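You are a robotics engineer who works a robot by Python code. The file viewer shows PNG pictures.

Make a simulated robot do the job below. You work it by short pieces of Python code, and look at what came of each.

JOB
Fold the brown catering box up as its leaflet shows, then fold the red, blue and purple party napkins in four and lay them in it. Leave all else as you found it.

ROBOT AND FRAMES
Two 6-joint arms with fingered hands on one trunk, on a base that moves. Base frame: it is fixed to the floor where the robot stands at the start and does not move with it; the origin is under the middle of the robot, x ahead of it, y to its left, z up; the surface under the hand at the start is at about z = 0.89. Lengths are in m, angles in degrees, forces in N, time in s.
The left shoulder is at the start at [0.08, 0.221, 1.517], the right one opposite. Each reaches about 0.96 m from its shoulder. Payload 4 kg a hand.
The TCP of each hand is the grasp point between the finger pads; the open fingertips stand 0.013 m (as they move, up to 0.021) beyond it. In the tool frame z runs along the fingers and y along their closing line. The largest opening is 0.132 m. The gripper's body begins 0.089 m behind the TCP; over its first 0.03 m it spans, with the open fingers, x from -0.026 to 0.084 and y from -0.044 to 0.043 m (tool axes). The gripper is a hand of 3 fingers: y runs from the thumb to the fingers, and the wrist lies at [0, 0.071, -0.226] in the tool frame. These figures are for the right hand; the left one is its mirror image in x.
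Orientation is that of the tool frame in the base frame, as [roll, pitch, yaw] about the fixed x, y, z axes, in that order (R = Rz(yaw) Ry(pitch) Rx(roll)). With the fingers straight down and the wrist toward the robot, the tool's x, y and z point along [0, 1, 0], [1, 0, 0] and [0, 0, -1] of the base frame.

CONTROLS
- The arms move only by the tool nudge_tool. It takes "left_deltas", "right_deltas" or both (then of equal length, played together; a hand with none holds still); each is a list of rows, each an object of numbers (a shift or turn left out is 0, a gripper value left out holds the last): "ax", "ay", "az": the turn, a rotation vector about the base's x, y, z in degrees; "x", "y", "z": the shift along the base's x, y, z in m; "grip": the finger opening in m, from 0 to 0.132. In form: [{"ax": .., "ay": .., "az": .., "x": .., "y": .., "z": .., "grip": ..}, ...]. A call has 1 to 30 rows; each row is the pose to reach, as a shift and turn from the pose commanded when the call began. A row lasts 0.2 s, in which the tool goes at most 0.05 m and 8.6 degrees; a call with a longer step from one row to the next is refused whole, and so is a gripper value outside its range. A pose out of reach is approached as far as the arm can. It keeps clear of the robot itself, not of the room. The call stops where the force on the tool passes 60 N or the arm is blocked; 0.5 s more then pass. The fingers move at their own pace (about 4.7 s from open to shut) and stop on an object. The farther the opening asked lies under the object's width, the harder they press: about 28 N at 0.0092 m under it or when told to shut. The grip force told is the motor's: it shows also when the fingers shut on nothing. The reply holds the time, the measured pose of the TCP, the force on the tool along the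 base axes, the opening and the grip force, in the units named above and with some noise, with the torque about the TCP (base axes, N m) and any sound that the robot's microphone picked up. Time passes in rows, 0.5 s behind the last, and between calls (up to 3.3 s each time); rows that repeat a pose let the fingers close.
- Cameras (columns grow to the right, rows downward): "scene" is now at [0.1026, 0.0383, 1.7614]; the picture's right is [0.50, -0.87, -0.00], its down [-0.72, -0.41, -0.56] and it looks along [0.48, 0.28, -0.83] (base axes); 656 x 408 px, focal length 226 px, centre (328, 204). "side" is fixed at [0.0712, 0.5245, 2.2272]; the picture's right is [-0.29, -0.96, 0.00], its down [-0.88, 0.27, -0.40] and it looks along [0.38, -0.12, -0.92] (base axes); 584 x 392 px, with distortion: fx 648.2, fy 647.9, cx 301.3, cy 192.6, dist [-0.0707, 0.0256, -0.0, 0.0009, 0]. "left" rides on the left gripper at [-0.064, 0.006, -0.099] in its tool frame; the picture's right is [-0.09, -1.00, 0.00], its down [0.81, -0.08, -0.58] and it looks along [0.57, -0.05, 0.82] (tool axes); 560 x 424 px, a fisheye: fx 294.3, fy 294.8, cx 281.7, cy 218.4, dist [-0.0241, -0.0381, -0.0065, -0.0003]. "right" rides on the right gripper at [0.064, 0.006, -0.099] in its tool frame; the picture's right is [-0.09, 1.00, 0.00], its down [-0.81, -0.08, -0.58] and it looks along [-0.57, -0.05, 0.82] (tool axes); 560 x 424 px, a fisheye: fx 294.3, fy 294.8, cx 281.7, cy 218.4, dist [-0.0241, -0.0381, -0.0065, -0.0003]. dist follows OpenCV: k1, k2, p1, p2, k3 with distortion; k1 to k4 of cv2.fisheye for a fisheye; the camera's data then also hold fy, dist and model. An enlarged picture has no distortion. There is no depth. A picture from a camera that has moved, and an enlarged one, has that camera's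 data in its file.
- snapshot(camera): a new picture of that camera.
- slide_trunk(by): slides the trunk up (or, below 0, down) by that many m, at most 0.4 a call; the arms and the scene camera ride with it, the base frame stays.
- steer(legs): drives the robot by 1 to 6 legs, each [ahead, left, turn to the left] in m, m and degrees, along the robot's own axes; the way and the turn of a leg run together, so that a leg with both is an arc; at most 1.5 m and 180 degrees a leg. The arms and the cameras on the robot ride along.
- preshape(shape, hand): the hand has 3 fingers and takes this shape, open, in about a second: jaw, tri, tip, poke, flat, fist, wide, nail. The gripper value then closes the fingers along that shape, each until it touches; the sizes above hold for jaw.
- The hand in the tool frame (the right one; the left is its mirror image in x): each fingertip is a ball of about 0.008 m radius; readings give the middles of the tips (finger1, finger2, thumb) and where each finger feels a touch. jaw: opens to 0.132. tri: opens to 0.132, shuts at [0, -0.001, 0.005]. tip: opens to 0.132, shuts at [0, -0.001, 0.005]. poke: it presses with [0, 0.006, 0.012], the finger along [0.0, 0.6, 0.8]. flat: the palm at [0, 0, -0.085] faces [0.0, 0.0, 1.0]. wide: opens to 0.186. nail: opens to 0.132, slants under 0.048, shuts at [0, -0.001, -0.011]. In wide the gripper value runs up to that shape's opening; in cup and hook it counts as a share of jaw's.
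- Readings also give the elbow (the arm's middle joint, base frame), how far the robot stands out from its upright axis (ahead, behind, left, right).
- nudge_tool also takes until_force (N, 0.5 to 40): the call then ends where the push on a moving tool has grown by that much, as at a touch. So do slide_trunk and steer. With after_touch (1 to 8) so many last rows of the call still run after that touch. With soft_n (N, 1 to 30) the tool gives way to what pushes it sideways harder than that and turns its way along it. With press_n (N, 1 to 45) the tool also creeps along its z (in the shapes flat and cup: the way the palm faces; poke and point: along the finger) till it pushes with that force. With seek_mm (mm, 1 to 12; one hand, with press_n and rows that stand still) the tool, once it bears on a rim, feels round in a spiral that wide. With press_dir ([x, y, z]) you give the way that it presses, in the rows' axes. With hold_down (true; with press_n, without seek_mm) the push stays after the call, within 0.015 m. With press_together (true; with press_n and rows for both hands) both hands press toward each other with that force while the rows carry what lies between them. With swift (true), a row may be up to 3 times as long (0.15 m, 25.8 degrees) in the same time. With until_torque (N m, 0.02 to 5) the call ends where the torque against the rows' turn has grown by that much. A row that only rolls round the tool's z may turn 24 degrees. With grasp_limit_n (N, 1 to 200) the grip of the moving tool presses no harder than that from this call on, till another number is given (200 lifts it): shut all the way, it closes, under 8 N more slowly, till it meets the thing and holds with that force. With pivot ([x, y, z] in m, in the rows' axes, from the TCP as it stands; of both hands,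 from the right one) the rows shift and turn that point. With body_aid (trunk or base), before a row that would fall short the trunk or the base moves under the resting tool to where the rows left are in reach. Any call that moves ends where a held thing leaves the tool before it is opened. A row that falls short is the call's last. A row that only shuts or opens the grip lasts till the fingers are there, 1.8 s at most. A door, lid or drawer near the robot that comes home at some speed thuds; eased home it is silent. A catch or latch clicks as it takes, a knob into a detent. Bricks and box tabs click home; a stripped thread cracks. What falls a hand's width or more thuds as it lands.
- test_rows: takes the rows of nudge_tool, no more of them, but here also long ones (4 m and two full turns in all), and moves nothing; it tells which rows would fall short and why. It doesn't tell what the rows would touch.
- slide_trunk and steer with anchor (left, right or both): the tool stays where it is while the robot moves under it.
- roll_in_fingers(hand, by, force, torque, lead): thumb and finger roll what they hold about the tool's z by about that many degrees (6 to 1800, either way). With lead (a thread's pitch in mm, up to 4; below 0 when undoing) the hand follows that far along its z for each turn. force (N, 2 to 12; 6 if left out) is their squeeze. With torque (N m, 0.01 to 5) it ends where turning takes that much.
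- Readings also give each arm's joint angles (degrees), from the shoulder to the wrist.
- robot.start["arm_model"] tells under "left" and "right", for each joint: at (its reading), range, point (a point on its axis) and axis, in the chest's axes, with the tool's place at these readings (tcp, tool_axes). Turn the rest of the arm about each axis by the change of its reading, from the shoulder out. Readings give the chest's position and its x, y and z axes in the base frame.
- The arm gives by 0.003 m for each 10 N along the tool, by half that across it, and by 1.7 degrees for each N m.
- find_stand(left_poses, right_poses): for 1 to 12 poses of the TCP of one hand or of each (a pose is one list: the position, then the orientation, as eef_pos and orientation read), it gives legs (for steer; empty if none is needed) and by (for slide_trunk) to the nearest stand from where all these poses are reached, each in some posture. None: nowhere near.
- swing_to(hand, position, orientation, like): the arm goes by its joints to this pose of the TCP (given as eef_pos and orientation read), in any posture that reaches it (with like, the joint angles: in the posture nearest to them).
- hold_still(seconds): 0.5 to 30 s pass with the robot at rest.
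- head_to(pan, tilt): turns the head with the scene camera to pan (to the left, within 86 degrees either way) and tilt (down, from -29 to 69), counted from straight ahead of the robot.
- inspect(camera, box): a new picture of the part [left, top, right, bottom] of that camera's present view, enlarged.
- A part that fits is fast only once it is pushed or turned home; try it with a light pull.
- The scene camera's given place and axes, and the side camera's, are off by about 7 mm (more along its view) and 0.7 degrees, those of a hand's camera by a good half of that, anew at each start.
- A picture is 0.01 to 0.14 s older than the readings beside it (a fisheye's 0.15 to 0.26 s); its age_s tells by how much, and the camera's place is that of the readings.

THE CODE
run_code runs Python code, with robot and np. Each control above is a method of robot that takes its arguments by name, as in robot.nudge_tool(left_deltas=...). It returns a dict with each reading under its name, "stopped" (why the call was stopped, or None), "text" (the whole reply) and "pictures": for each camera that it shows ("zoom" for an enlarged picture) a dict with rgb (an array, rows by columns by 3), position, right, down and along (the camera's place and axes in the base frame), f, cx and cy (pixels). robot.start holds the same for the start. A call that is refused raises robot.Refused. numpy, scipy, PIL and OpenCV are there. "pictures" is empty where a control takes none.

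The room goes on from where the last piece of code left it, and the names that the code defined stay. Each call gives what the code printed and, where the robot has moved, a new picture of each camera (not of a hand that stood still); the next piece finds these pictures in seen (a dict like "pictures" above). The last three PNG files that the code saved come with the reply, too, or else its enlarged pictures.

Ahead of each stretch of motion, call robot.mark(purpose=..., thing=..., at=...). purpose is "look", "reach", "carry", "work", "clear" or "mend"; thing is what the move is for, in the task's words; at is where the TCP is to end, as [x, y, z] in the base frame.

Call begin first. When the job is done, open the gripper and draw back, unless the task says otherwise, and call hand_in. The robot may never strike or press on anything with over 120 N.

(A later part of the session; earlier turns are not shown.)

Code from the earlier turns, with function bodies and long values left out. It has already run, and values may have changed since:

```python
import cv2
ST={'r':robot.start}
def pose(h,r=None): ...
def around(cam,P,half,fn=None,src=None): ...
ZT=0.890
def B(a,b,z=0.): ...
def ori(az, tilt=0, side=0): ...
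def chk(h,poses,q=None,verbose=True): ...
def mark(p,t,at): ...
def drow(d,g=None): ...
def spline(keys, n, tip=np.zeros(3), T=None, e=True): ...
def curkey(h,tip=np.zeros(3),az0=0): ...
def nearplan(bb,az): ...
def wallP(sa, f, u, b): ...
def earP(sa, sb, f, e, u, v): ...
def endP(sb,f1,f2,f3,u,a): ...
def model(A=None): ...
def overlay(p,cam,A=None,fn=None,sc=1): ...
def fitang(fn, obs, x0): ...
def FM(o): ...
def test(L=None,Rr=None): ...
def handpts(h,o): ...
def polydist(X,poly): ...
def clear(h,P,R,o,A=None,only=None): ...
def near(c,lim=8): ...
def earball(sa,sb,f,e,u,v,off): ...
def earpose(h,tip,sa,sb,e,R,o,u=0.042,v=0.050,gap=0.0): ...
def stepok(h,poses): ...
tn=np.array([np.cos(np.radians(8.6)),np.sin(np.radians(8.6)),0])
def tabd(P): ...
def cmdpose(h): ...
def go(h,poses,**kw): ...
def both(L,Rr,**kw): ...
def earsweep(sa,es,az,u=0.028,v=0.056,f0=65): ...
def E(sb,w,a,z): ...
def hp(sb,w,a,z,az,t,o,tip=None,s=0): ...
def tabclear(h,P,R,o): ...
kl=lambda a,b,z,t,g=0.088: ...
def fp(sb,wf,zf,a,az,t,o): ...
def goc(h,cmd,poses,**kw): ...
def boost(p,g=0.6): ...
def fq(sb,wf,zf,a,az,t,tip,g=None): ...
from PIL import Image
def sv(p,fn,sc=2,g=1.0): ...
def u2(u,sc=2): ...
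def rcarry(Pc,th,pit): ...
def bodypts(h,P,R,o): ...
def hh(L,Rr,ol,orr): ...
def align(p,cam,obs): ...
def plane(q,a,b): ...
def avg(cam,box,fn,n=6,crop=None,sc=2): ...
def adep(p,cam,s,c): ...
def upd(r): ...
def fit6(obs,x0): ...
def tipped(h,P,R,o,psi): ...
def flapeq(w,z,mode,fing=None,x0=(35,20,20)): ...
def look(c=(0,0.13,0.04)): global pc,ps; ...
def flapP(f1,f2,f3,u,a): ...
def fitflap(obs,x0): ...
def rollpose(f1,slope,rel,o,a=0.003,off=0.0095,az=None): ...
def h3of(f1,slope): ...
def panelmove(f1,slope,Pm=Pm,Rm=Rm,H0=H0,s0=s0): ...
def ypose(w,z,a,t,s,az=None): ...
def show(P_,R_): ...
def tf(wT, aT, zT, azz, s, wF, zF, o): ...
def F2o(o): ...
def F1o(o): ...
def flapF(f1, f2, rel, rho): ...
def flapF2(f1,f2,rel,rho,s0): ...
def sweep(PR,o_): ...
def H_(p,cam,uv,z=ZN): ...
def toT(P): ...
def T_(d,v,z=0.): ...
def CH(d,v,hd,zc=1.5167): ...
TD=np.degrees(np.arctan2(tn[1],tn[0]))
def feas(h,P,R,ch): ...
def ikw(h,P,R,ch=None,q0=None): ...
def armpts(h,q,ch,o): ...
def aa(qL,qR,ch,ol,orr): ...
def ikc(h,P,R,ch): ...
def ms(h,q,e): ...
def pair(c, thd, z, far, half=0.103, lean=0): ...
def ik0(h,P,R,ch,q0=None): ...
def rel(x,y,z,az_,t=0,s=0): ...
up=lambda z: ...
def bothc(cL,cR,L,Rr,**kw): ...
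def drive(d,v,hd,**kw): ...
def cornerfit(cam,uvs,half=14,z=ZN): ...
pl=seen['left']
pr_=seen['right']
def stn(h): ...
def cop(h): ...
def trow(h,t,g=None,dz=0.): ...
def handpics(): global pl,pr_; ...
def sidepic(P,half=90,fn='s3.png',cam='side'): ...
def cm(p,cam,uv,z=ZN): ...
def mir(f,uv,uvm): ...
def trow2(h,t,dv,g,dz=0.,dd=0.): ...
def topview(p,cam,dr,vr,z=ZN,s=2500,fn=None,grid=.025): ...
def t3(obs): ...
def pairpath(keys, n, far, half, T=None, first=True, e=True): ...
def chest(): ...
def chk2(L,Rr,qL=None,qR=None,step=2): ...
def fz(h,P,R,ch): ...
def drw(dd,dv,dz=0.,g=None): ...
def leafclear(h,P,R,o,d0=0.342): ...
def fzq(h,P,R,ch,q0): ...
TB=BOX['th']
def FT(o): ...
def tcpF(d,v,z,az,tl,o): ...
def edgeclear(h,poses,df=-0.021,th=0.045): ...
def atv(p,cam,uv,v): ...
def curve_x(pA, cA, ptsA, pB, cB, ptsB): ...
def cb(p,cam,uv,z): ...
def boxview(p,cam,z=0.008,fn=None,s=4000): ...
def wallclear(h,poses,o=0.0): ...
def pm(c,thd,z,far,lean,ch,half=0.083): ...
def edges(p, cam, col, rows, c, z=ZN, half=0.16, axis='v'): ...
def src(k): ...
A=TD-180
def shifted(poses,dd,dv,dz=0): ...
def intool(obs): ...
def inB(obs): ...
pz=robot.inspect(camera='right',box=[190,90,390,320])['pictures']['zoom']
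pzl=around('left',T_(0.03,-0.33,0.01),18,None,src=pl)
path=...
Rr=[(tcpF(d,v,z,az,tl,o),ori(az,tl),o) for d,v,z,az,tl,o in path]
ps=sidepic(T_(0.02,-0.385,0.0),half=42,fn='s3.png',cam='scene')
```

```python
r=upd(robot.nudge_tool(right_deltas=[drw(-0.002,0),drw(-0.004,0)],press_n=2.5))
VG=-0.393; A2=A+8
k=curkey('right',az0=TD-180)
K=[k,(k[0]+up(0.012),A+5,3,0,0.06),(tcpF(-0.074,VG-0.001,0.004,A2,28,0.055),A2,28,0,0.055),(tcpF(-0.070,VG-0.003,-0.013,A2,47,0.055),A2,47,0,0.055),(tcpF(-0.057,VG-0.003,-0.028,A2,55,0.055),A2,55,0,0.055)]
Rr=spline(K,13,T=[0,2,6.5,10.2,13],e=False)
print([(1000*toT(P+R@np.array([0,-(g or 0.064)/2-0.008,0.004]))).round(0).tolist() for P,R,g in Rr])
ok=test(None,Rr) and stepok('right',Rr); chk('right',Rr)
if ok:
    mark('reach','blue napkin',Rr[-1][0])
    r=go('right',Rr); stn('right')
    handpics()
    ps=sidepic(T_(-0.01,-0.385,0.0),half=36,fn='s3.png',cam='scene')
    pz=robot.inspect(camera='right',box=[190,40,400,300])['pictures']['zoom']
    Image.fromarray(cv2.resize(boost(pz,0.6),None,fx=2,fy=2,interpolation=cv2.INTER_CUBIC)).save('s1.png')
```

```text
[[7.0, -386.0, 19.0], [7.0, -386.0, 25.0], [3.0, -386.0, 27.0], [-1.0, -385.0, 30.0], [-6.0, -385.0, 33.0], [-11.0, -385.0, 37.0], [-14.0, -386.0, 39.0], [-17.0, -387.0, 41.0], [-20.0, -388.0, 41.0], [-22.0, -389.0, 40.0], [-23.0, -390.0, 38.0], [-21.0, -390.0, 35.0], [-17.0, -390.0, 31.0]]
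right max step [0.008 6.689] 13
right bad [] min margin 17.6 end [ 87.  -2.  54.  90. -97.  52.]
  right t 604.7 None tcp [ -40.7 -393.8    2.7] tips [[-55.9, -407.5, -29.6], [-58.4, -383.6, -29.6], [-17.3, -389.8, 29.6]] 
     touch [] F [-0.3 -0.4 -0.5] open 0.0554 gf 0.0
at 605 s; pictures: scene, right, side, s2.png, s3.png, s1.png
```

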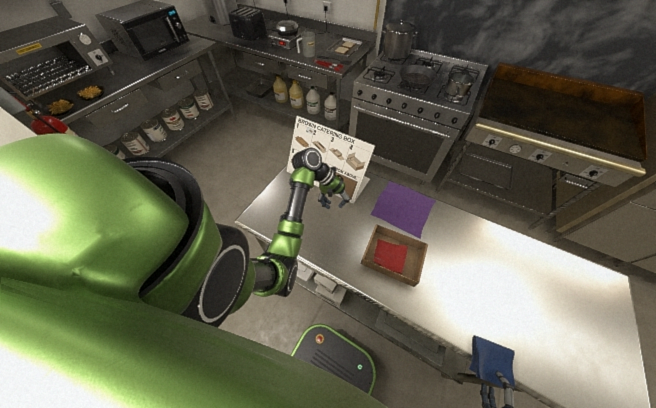

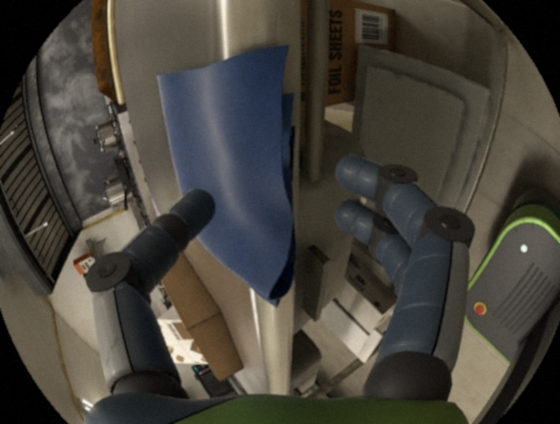

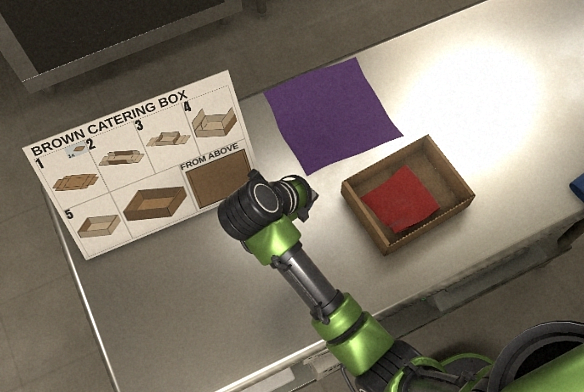

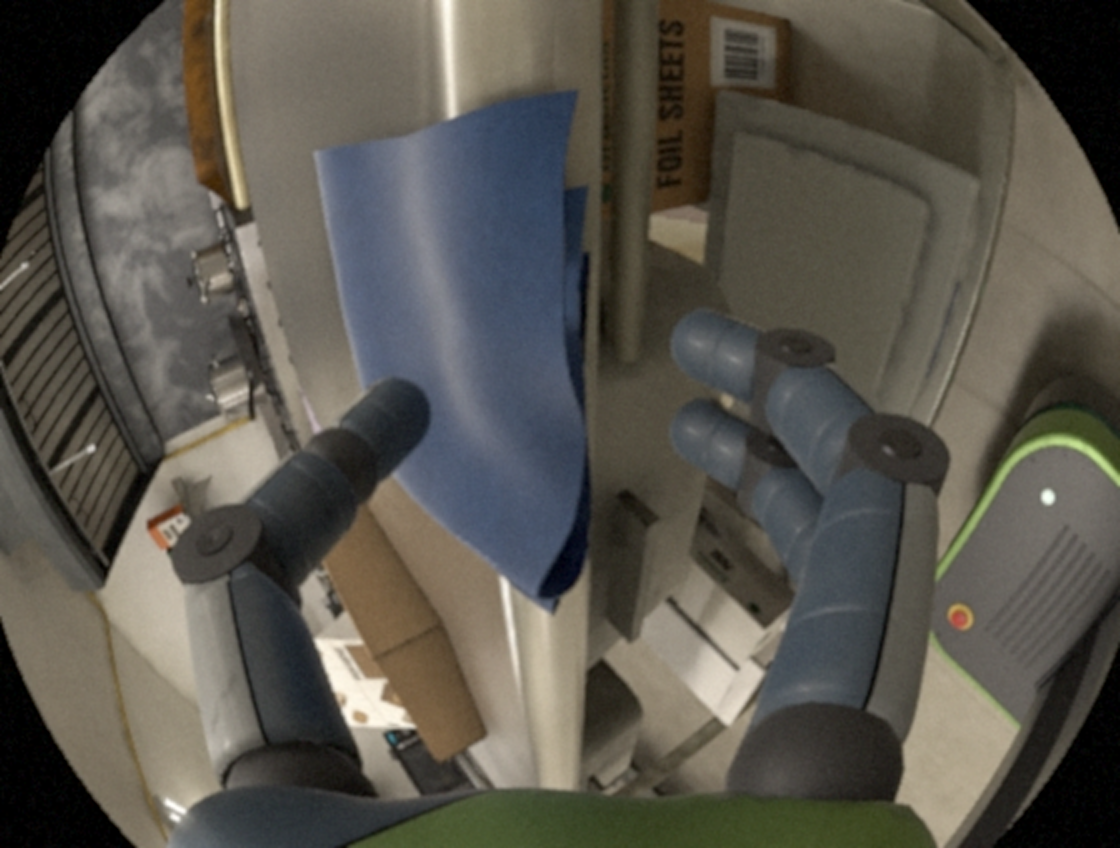

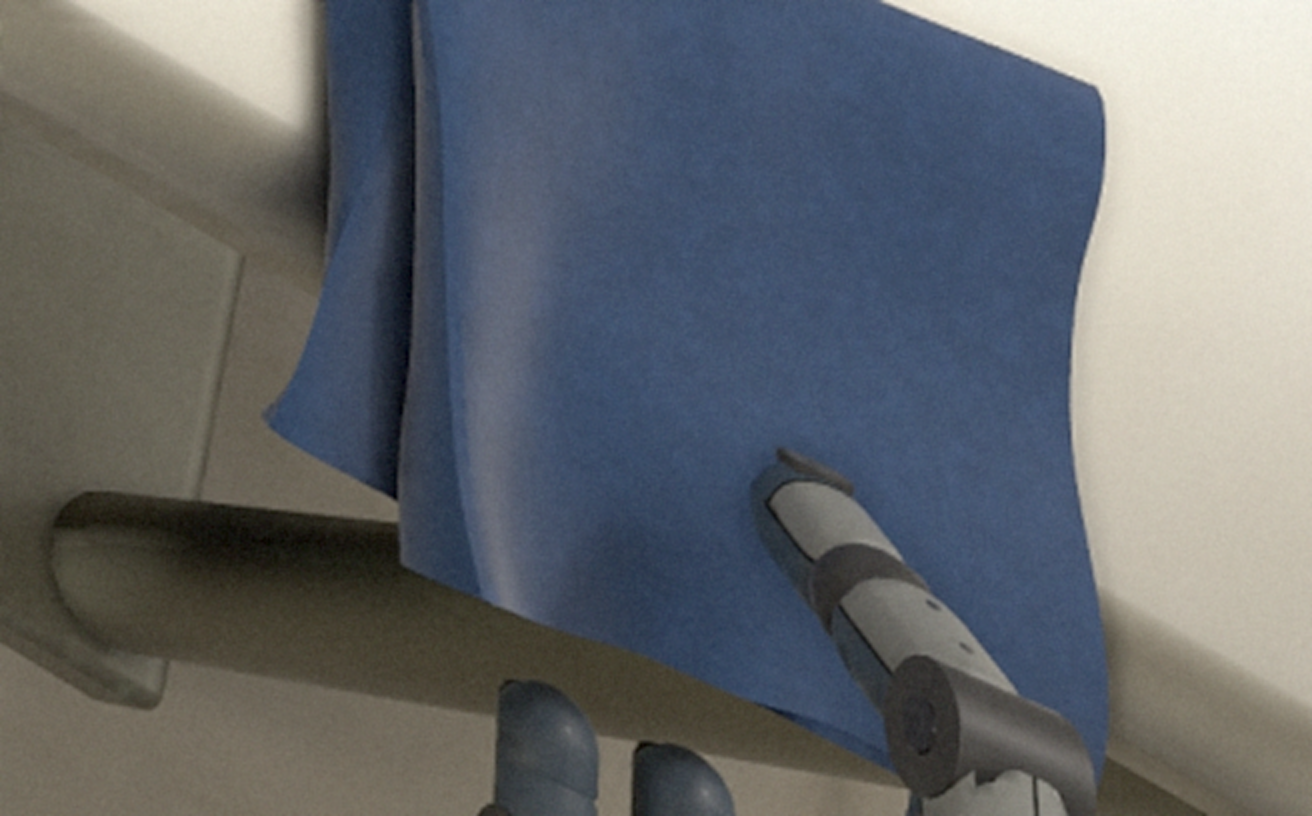

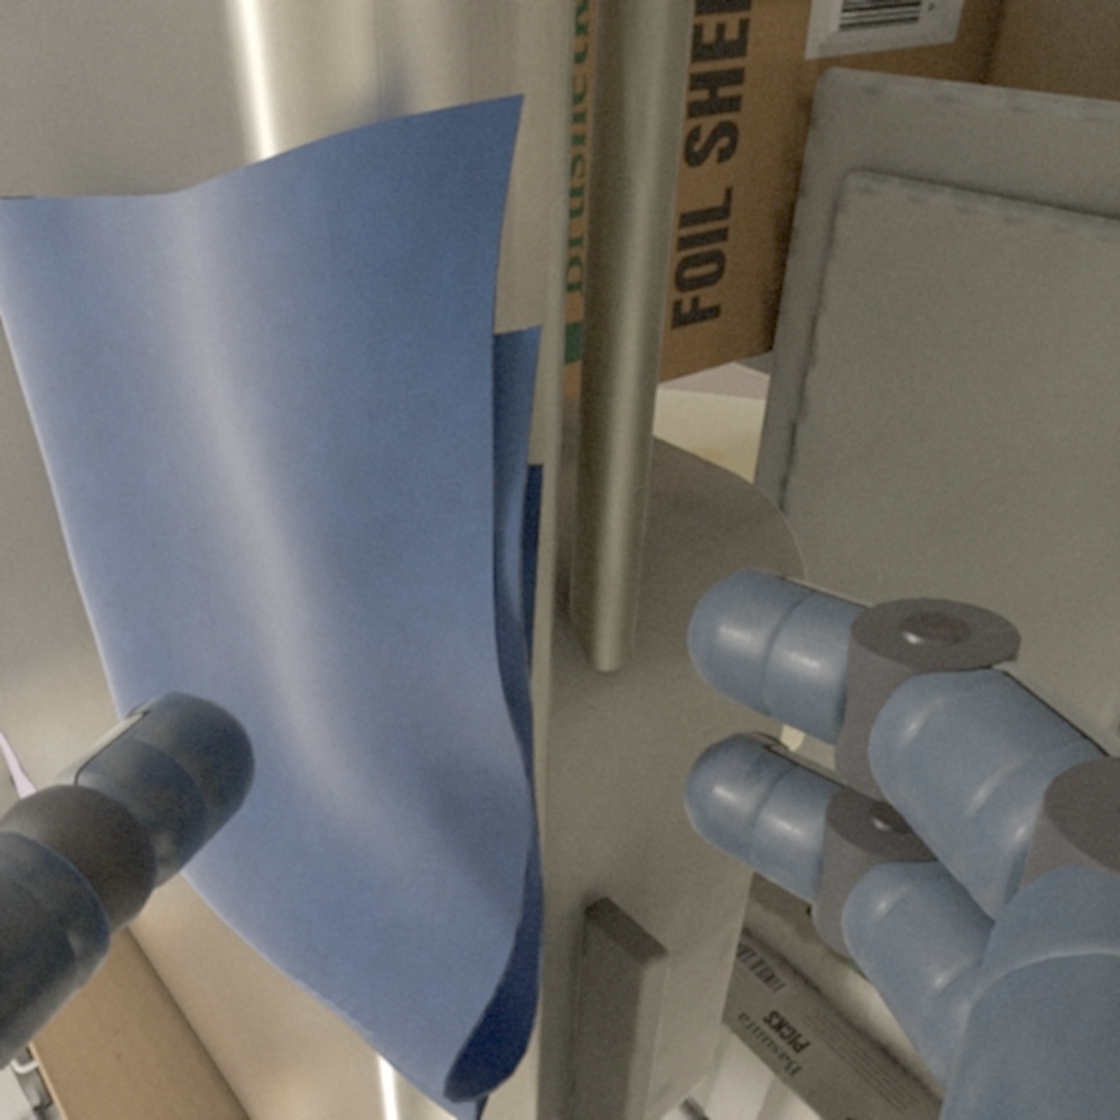

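```python
path=[(-0.047,-0.033,0.055,7),(-0.037,-0.034,0.055,5),(-0.028,-0.032,0.055,3),(-0.0244,-0.026,0.053,3),(-0.0241,-0.019,0.049,3),(-0.0236,-0.012,0.045,3),(-0.0220,-0.005,0.040,4),(-0.0195,0.001,0.035,5),(-0.0165,0.007,0.030,6)]
U=[(tcpF(d,VG,z,A+y,55,o),ori(A+y,55),o) for d,z,o,y in path]
assert test(None,U) and stepok('right',U)
mark('reach','blue napkin',U[-1][0])
r=go('right',U); stn('right'); handpics()
ps=sidepic(T_(-0.01,-0.385,0.0),half=36,fn='s3.png',cam='scene')
pz=robot.inspect(camera='right',box=[200,40,400,300])['pictures']['zoom']
Image.fromarray(cv2.resize(boost(pz,0.55),None,fx=2,fy=2,interpolation=cv2.INTER_CUBIC)).save('s1.png')
```

```text
right max step [0.011 2.   ] 9
  right t 607.1 None tcp [  -9.6 -391.9   28.5] tips [[-20.5, -405.0, 3.6], [-18.5, -380.8, 9.7], [5.2, -390.0, 44.0]] 
     touch [[-11.5, -408.5, -2.9], None, None] F [-3.6 -0.7 -2.7] open 0.0313 gf 0.0
at 607 s; pictures: scene, right, side, s2.png, s3.png, s1.png
```

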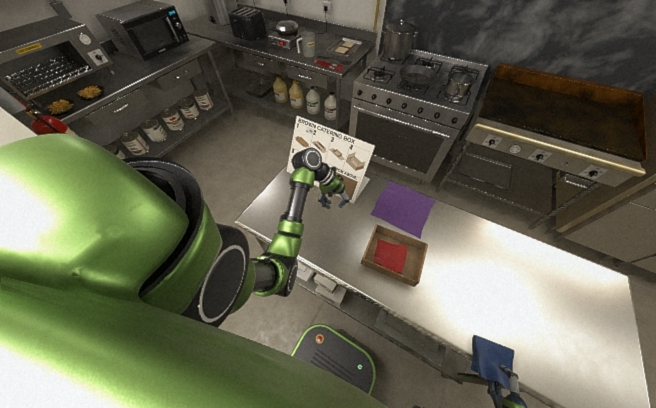

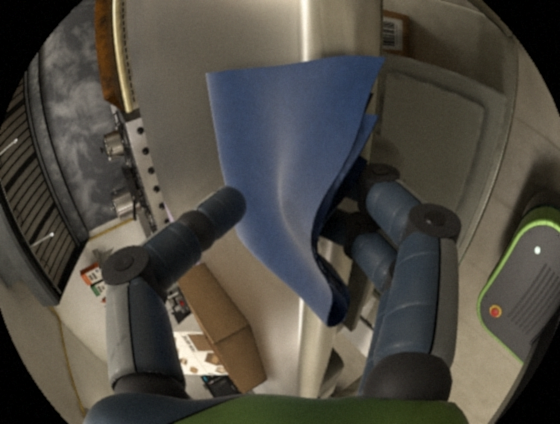

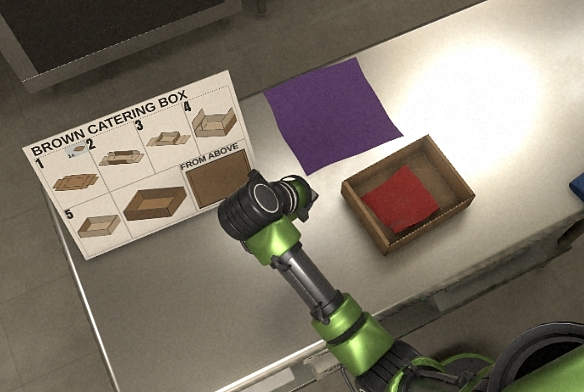

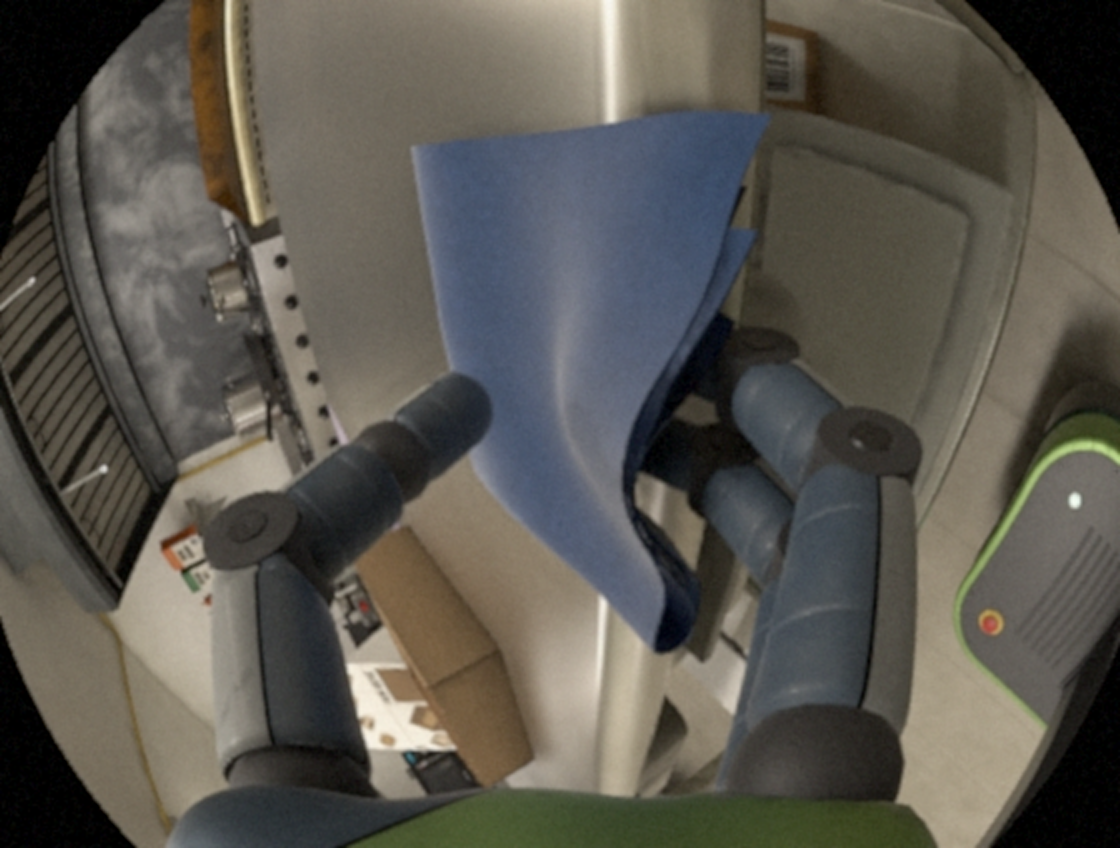

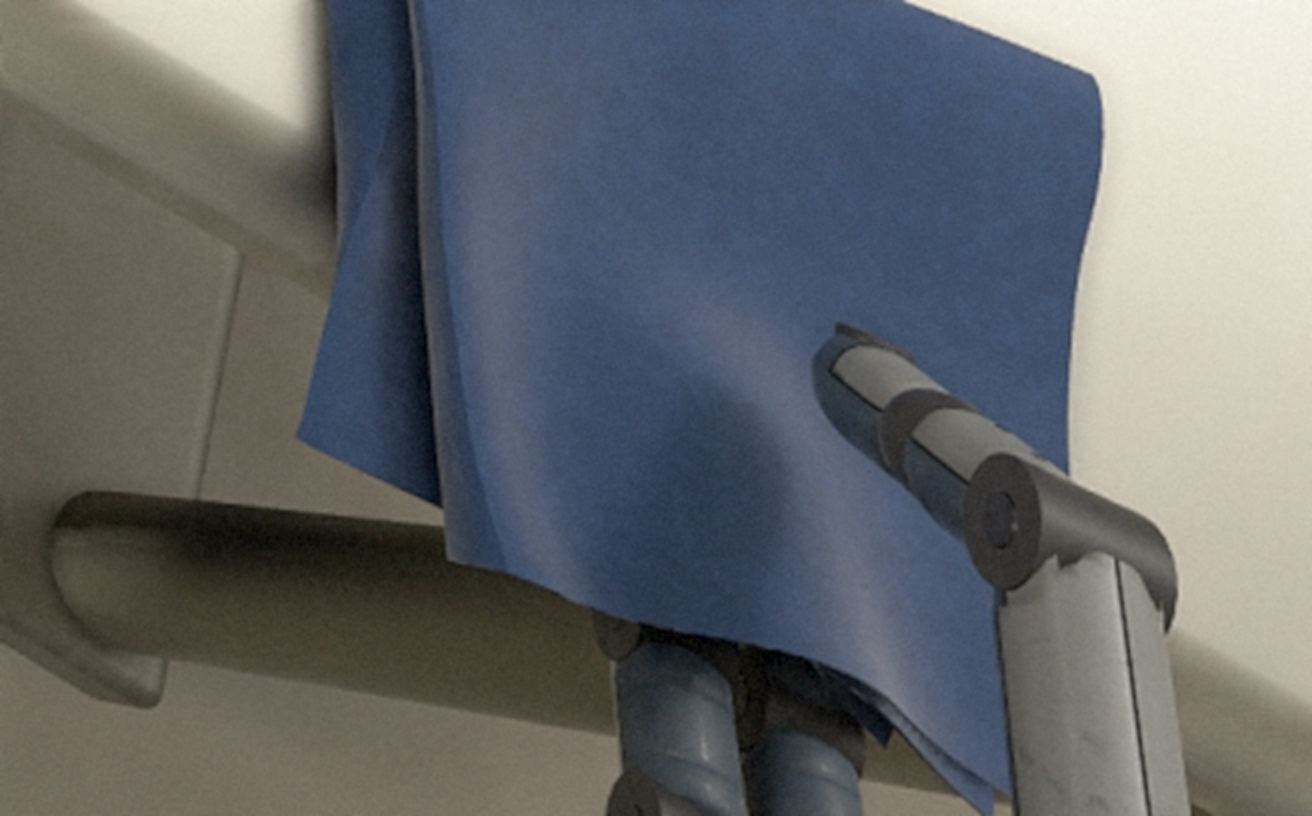

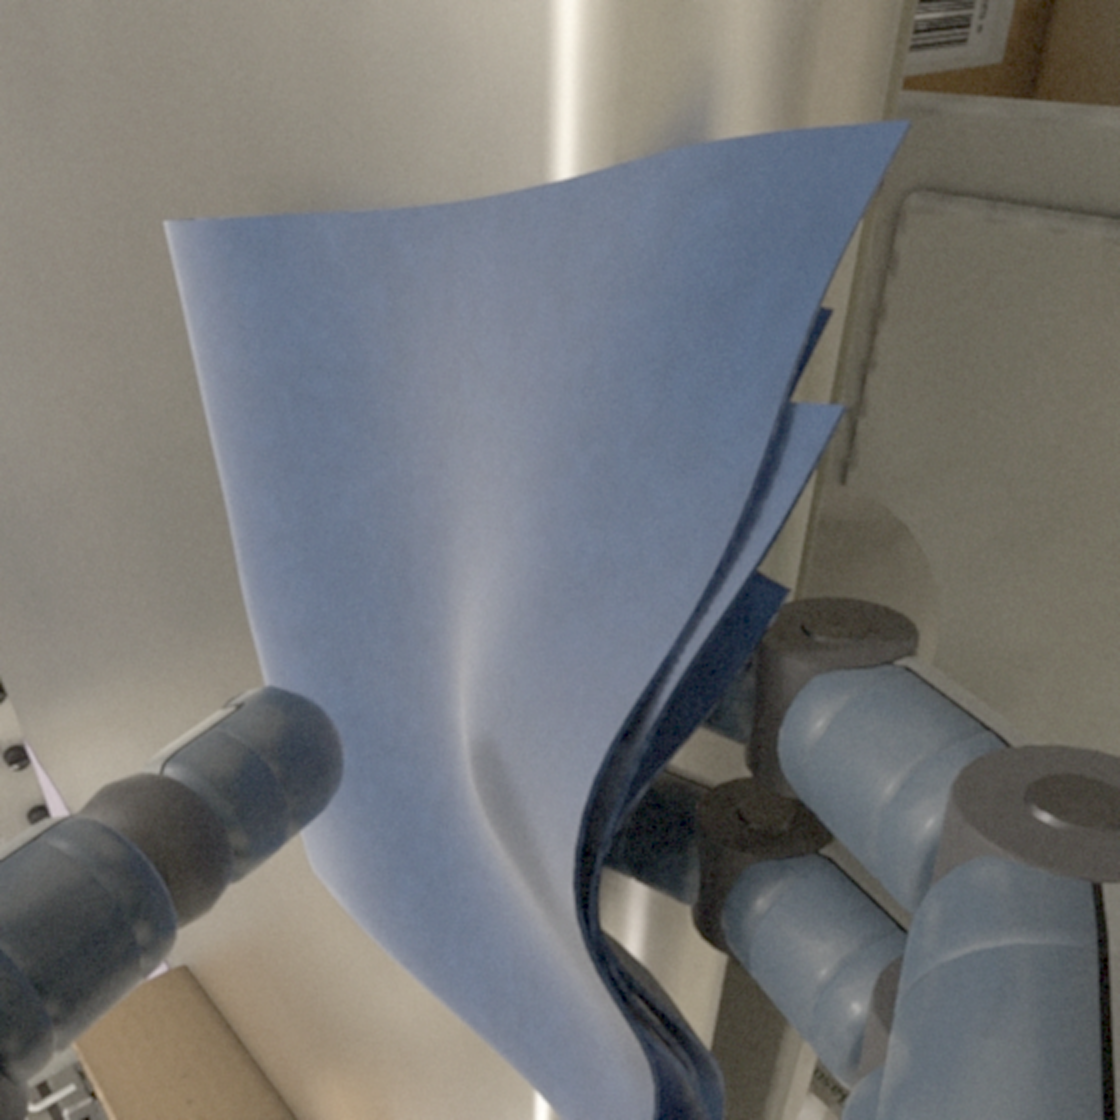

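```python
path=[(-0.0195,0.011,0.028,55,6),(-0.0190,0.015,0.023,55,7),(-0.017,0.018,0.017,54,8),(-0.0155,0.0195,0.011,53,8),(-0.0145,0.020,0.006,52,8)]
U=[(tcpF(d,VG,z,A+y,tl,o),ori(A+y,tl),o) for d,z,o,tl,y in path]; U.append((U[-1][0],U[-1][1],0.0))
assert test(None,U) and stepok('right',U)
r=go('right',U,grasp_limit_n=7); stn('right'); handpics()
ps=sidepic(T_(0.0,-0.385,0.01),half=36,fn='s3.png',cam='scene')
pz=robot.inspect(camera='right',box=[190,60,400,320])['pictures']['zoom']
Image.fromarray(cv2.resize(boost(pz,0.55),None,fx=2,fy=2,interpolation=cv2.INTER_CUBIC)).save('s1.png')
```

```text
right max step [0.004 1.414] 6
  right t 610.0 None tcp [ -10.4 -392.5   32.5] tips [[-8.4, -404.6, 21.7], [-11.2, -380.1, 23.8], [0.5, -391.1, 36.1]] 
     touch [] F [-0.1 -0.5 -0.4] open 0.0 gf 6.9
at 610 s; pictures: scene, right, side, s2.png, s3.png, s1.png
```

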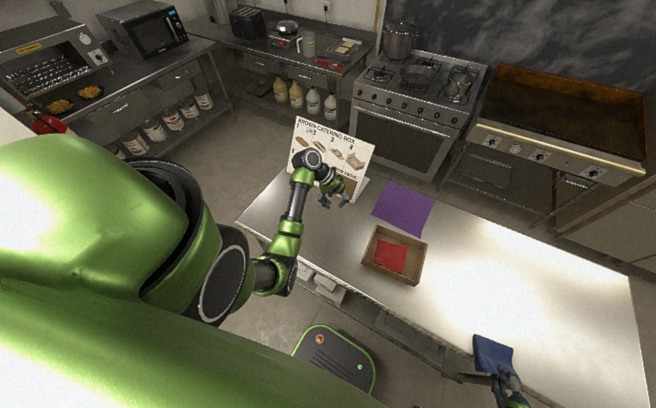

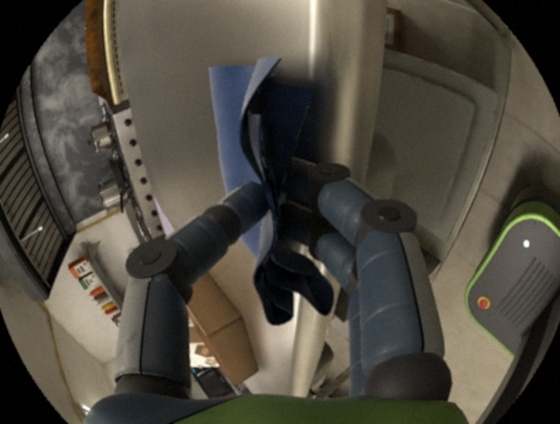

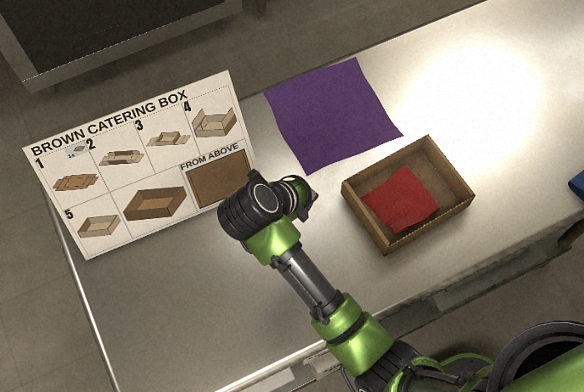

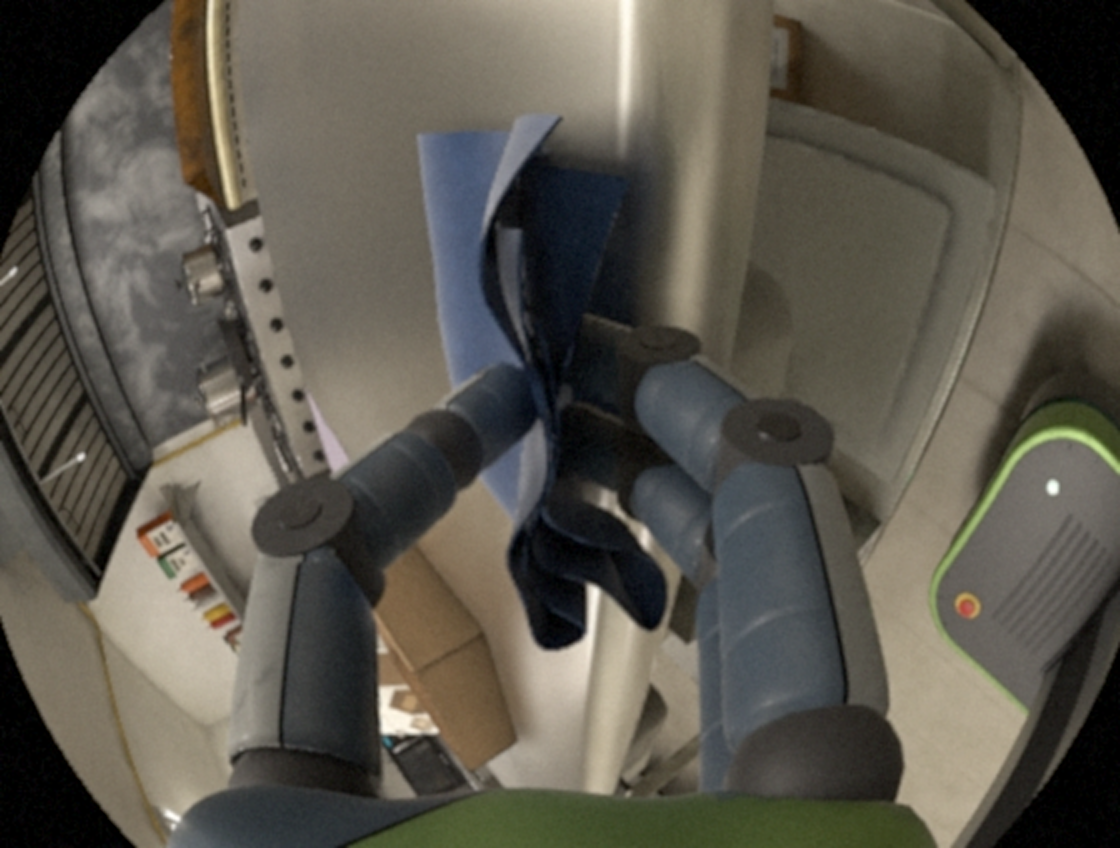

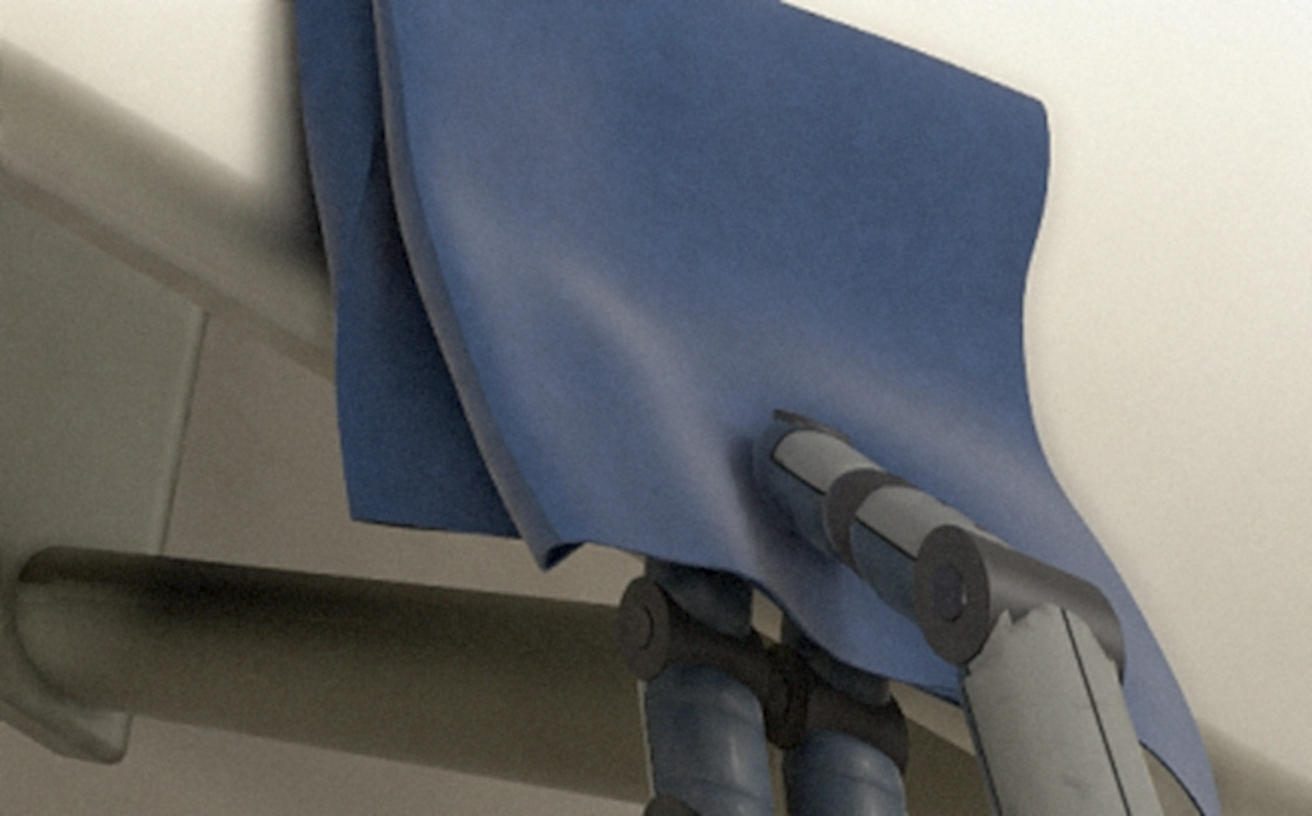

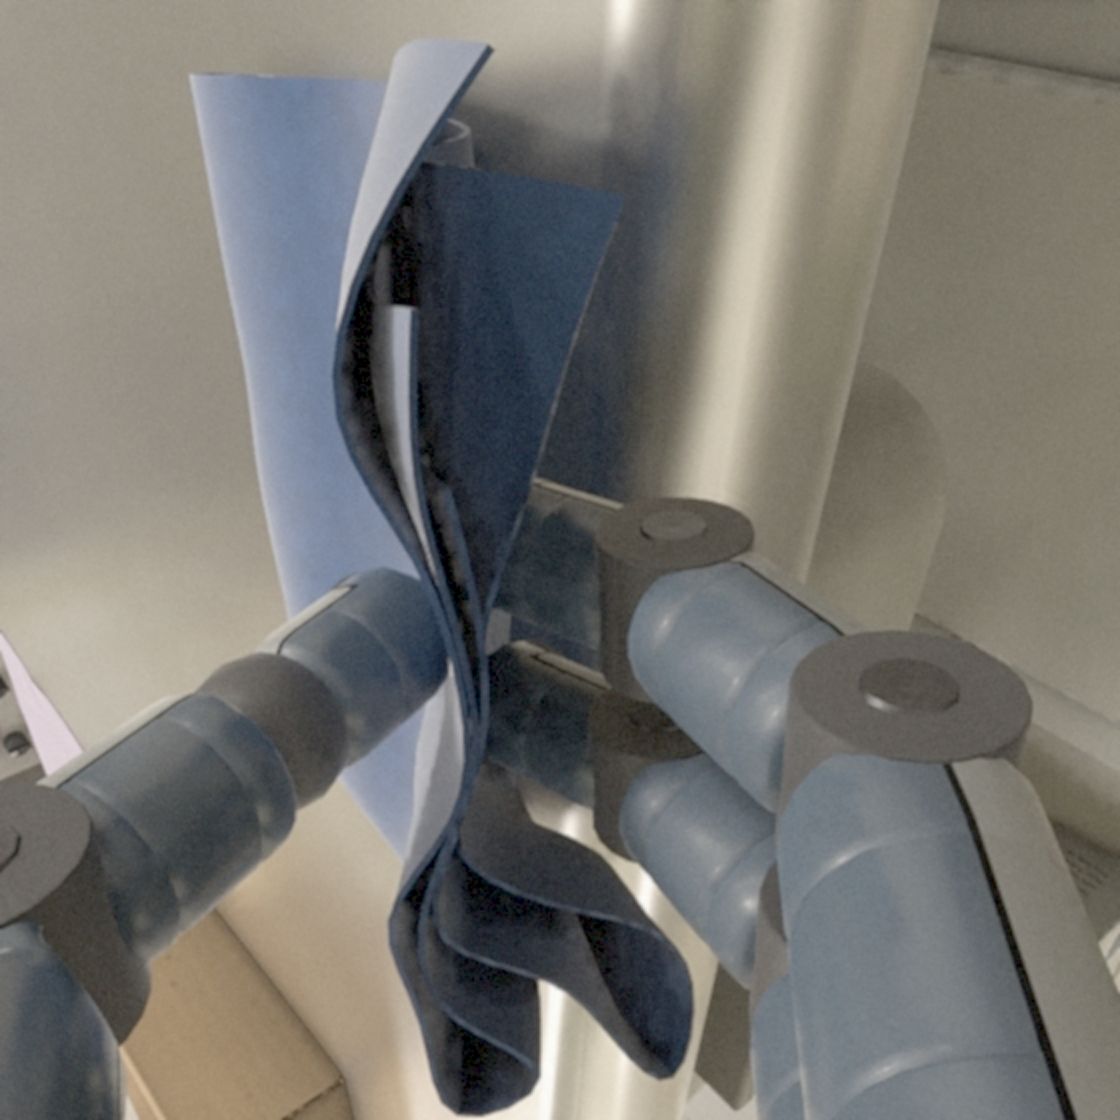

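```python
stn('right'); stn('left'); print(ST['r']['text'])
ps=robot.snapshot(camera='side')['pictures']['side']; pc=robot.snapshot(camera='scene')['pictures']['scene']
Image.fromarray(cv2.resize(boost(ps,0.8),None,fx=2,fy=2,interpolation=cv2.INTER_CUBIC)).save('a1.png')
Image.fromarray(cv2.resize(boost(pc,0.8),None,fx=2,fy=2,interpolation=cv2.INTER_CUBIC)).save('a2.png')
pr_=robot.snapshot(camera='right')['pictures']['right']
Image.fromarray(cv2.resize(boost(pr_,0.8),None,fx=2,fy=2,interpolation=cv2.INTER_CUBIC)).save('a3.png')
```

```text
  right t 610.0 None tcp [ -10.4 -392.5   32.5] tips [[-8.4, -404.6, 21.7], [-11.2, -380.1, 23.8], [0.5, -391.1, 36.1]] 
     touch [] F [-0.1 -0.5 -0.4] open 0.0 gf 6.9
  left t 610.0 None tcp [179.6 329.7 216.6] tips [[182.9, 354.9, 210.2], [161.2, 346.4, 209.9], [188.3, 306.6, 214.4]] 
     touch [] F [ 1.3 -1.7  2.8] open 0.0299 gf 0.1
clock: 610.0
left_eef_pos: [0.4866, 0.407, 1.1066]
left_orientation: [-174.9, 0.2, -151.6]
left_ft_force: [1.5, -1.5, 2.8]
left_moment: [0.24, 0.26, -0.07]
left_opening: 0.0299
left_grasp_force: 0.1
left_shape: jaw
left_fingertips: [[-0.0116, 0.0231, 0.0044], [0.0117, 0.0225, 0.0047], [-0.0004, -0.0244, 0.0044]]
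left_joint angles: [17.4, 11.1, 0.0, 102.7, 47.0, -104.6, 108.8]
left_elbow: [0.145, 0.343, 1.223]
right_eef_pos: [0.4067, -0.3355, 0.9225]
right_orientation: [-127.7, -0.1, -73.0]
right_ft_force: [0.0, -0.5, -0.4]
right_moment: [0.05, -0.05, 0.08]
right_opening: 0.0
right_grasp_force: 6.9
right_shape: jaw
right_fingertips: [[0.0122, 0.0084, 0.0068], [-0.0124, 0.0062, 0.0061], [0.0002, -0.0096, 0.0065]]
right_joint angles: [80.9, -6.9, 0.0, 67.3, 92.3, -90.7, 60.4]
right_elbow: [0.109, -0.134, 1.207]
right joints allow a turn about the tool's z of: [90.0, -250.0]
trunk travel left (down, up): [-0.836, 0.004]
robot x, y, heading: [0.0024, 0.0635, 8.4]
stands out: [0.61, 0.29, 0.41, 0.56]
chest position: [0.0023, 0.0655, 1.5832]
chest axes: [[0.9892, 0.1466, -0.0015], [-0.1466, 0.9892, 0.0001], [0.0015, 0.0001, 1.0]]
head pan, tilt: [30.0, 55.7]
at 610 s; pictures: a1.png, a2.png, a3.png
```

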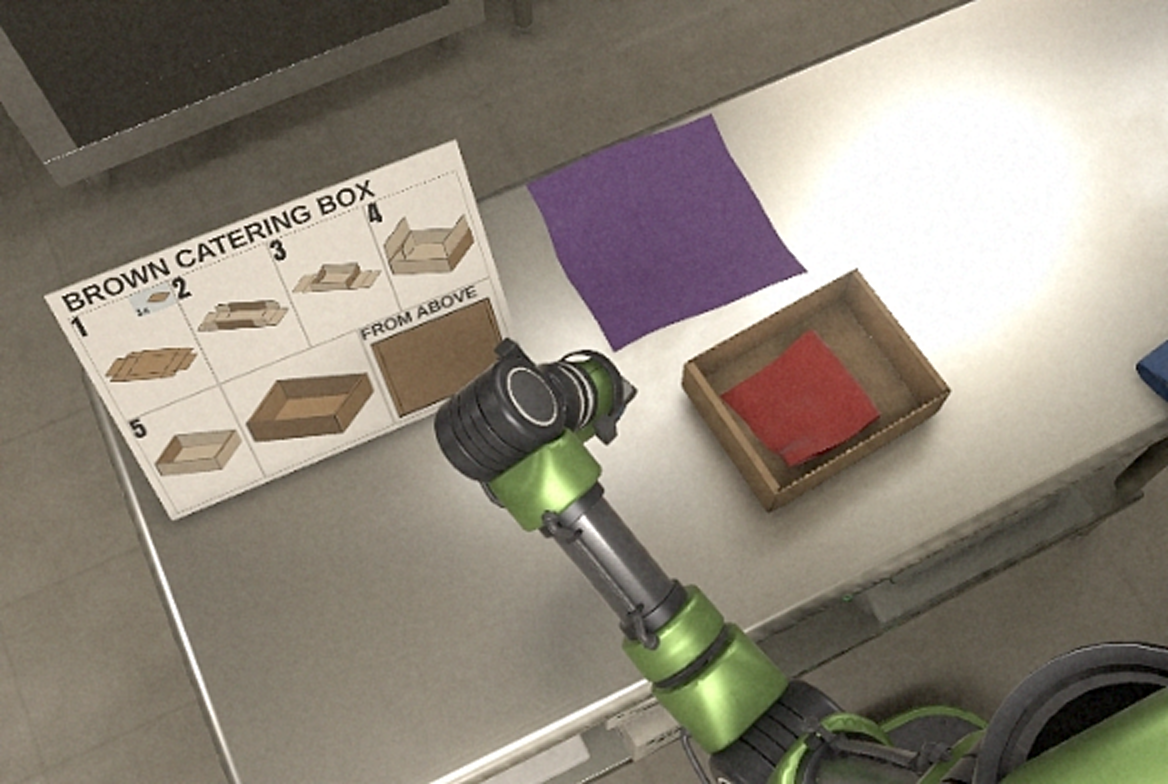

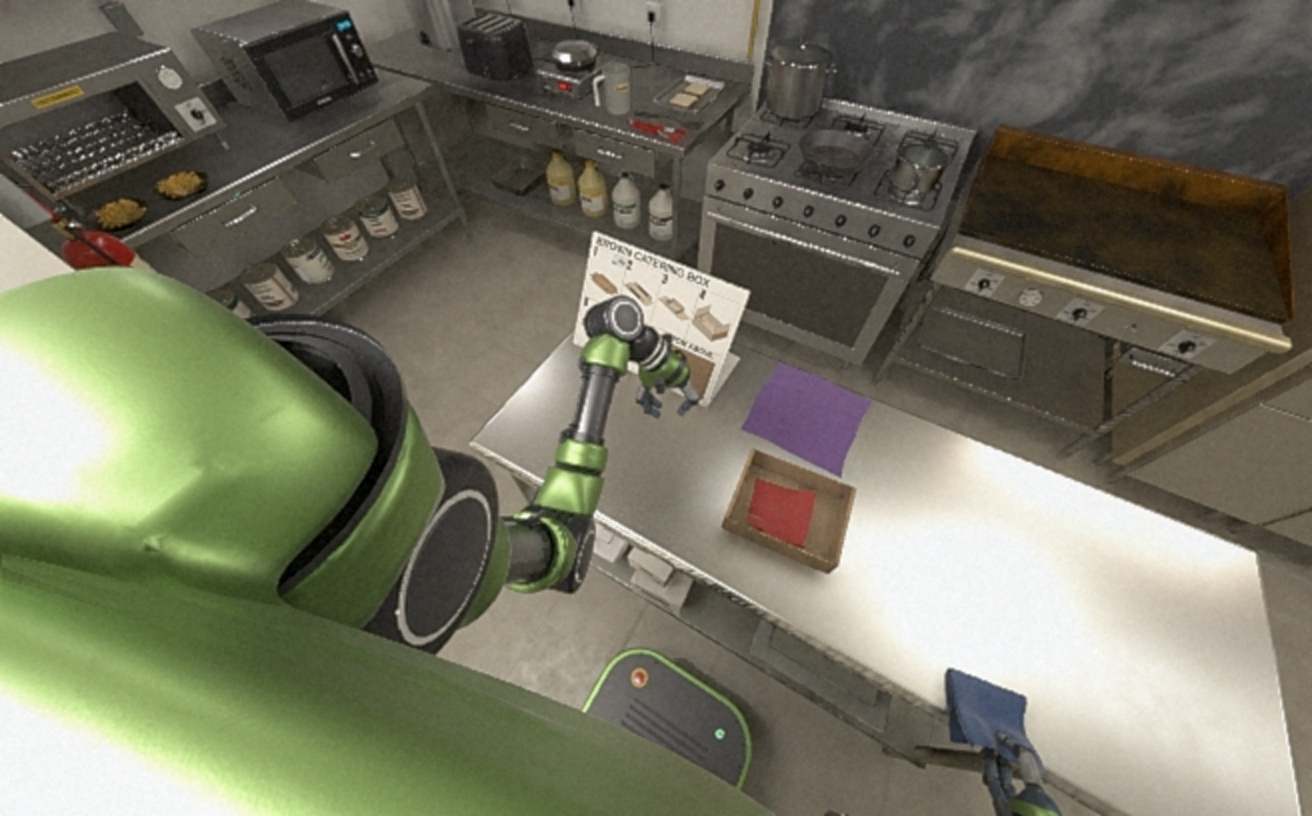

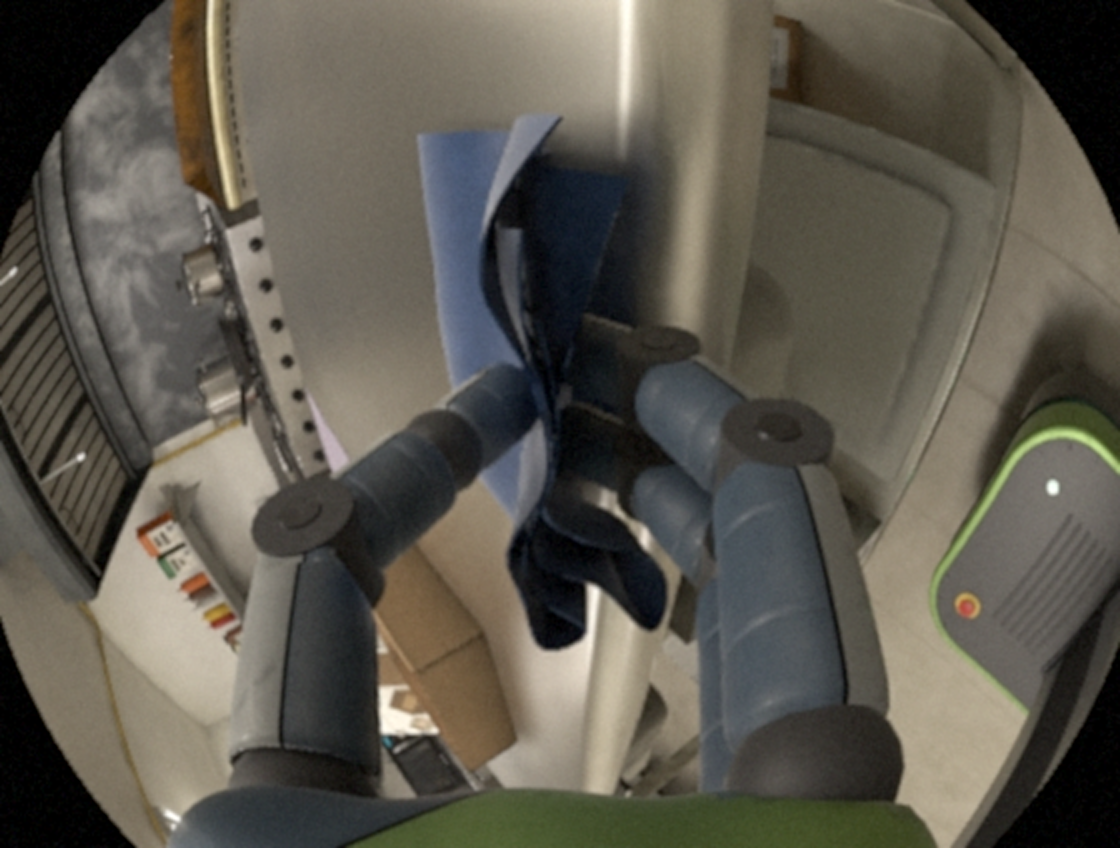

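```python
AZ=TB-90
K=[curkey('right',az0=TD-172),(T_(0.022,-0.39,0.085),TD-169,43,0,None),(T_(0.08,-0.36,0.16),TD-152,29,0,None),(T_(0.155,-0.22,0.212),TD-116,18,0,None),(B(0,-0.06,0.212),AZ-3,14,0,None),(B(0,0.04,0.195),AZ,14,0,None)]
PR=spline(K,30)
print(stepok('right',PR)); QR=chk('right',PR); print(test(None,PR))
qL=np.array(ST['r']['left_joint angles'],float); ch=chest()
print([aa(qL,QR[i],ch,0.03,0.0) for i in range(0,30,4)])
# later lay-down
lay=[(B(0,b,z),ori(AZ,tl),g) for b,z,tl,g in [(0.04,0.14,14,0.),(0.03,0.12,18,0.),(0.0,0.10,25,0.),(-0.025,0.07,32,0.),(-0.04,0.05,35,0.),(-0.05,0.045,30,0.),(-0.05,0.045,20,0.022),(-0.06,0.045,20,0.022),(-0.06,0.045,10,0.022)]]
print(wallclear('right',lay)); chk('right',lay,QR[-1])
```

```text
right max step [0.03  6.692] 30
True
right bad [] min margin 11.9 end [-14.  19.  85.  53. -92. 106.]
True
[(322, 'upper', 'upper'), (320, 'upper', 'upper'), (322, 'upper', 'upper'), (322, 'upper', 'upper'), (322, 'upper', 'upper'), (310, 'th2.0', 'th2.0'), (223, 'th2.0', 'th2.0'), (164, 'th2.0', 'th2.0')]
[(81, 'th0.0'), (74, 'th0.0'), (62, 'f12.0'), (17, 'f22.0'), (-7, 'f12.2'), (-11, 'f12.0'), (-9, 'f11.8'), (-11, 'f11.8'), (-8, 'f11.6')]
right bad [] min margin 24.2 end [ -4.  20.  60.  50. -85.  81.]
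at 610 s; pictures: scene, side
```

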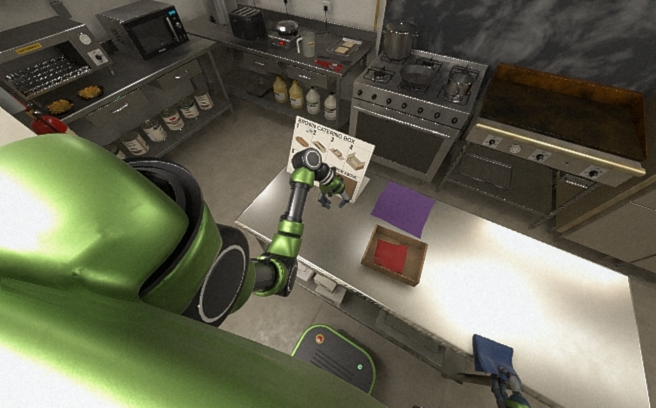

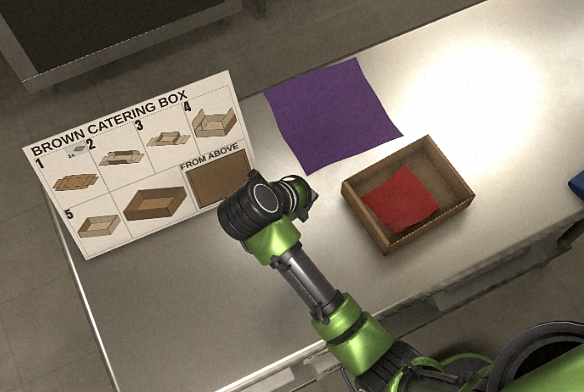

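```python
K=[curkey('right',az0=TD-172),(T_(0.022,-0.39,0.085),TD-169,43,0,None),(T_(0.08,-0.36,0.16),TD-152,29,0,None),(T_(0.155,-0.22,0.212),TD-116,18,0,None),(B(0,-0.05,0.212),AZ-3,14,0,None),(B(0,0.055,0.195),AZ,14,0,None)]
PR=spline(K,30)
if stepok('right',PR) and test(None,PR):
    mark('carry','blue napkin',PR[-1][0]); go('right',PR); stn('right')
    handpics(); sidepic(B(0,0.04,0.1),110,'s1.png'); sidepic(B(0,0.04,0.1),50,'s3.png','scene')
```

```text
right max step [0.031 6.807] 30
  right t 617.3 None tcp [192.2 101.2 195. ] tips [[205.4, 96.3, 187.0], [180.3, 96.2, 186.6], [191.0, 111.2, 191.3]] 
     touch [] F [ 0.6 -0.2 -0.2] open 0.0 gf 6.9
at 617 s; pictures: scene, right, side, s2.png, s1.png, s3.png
```

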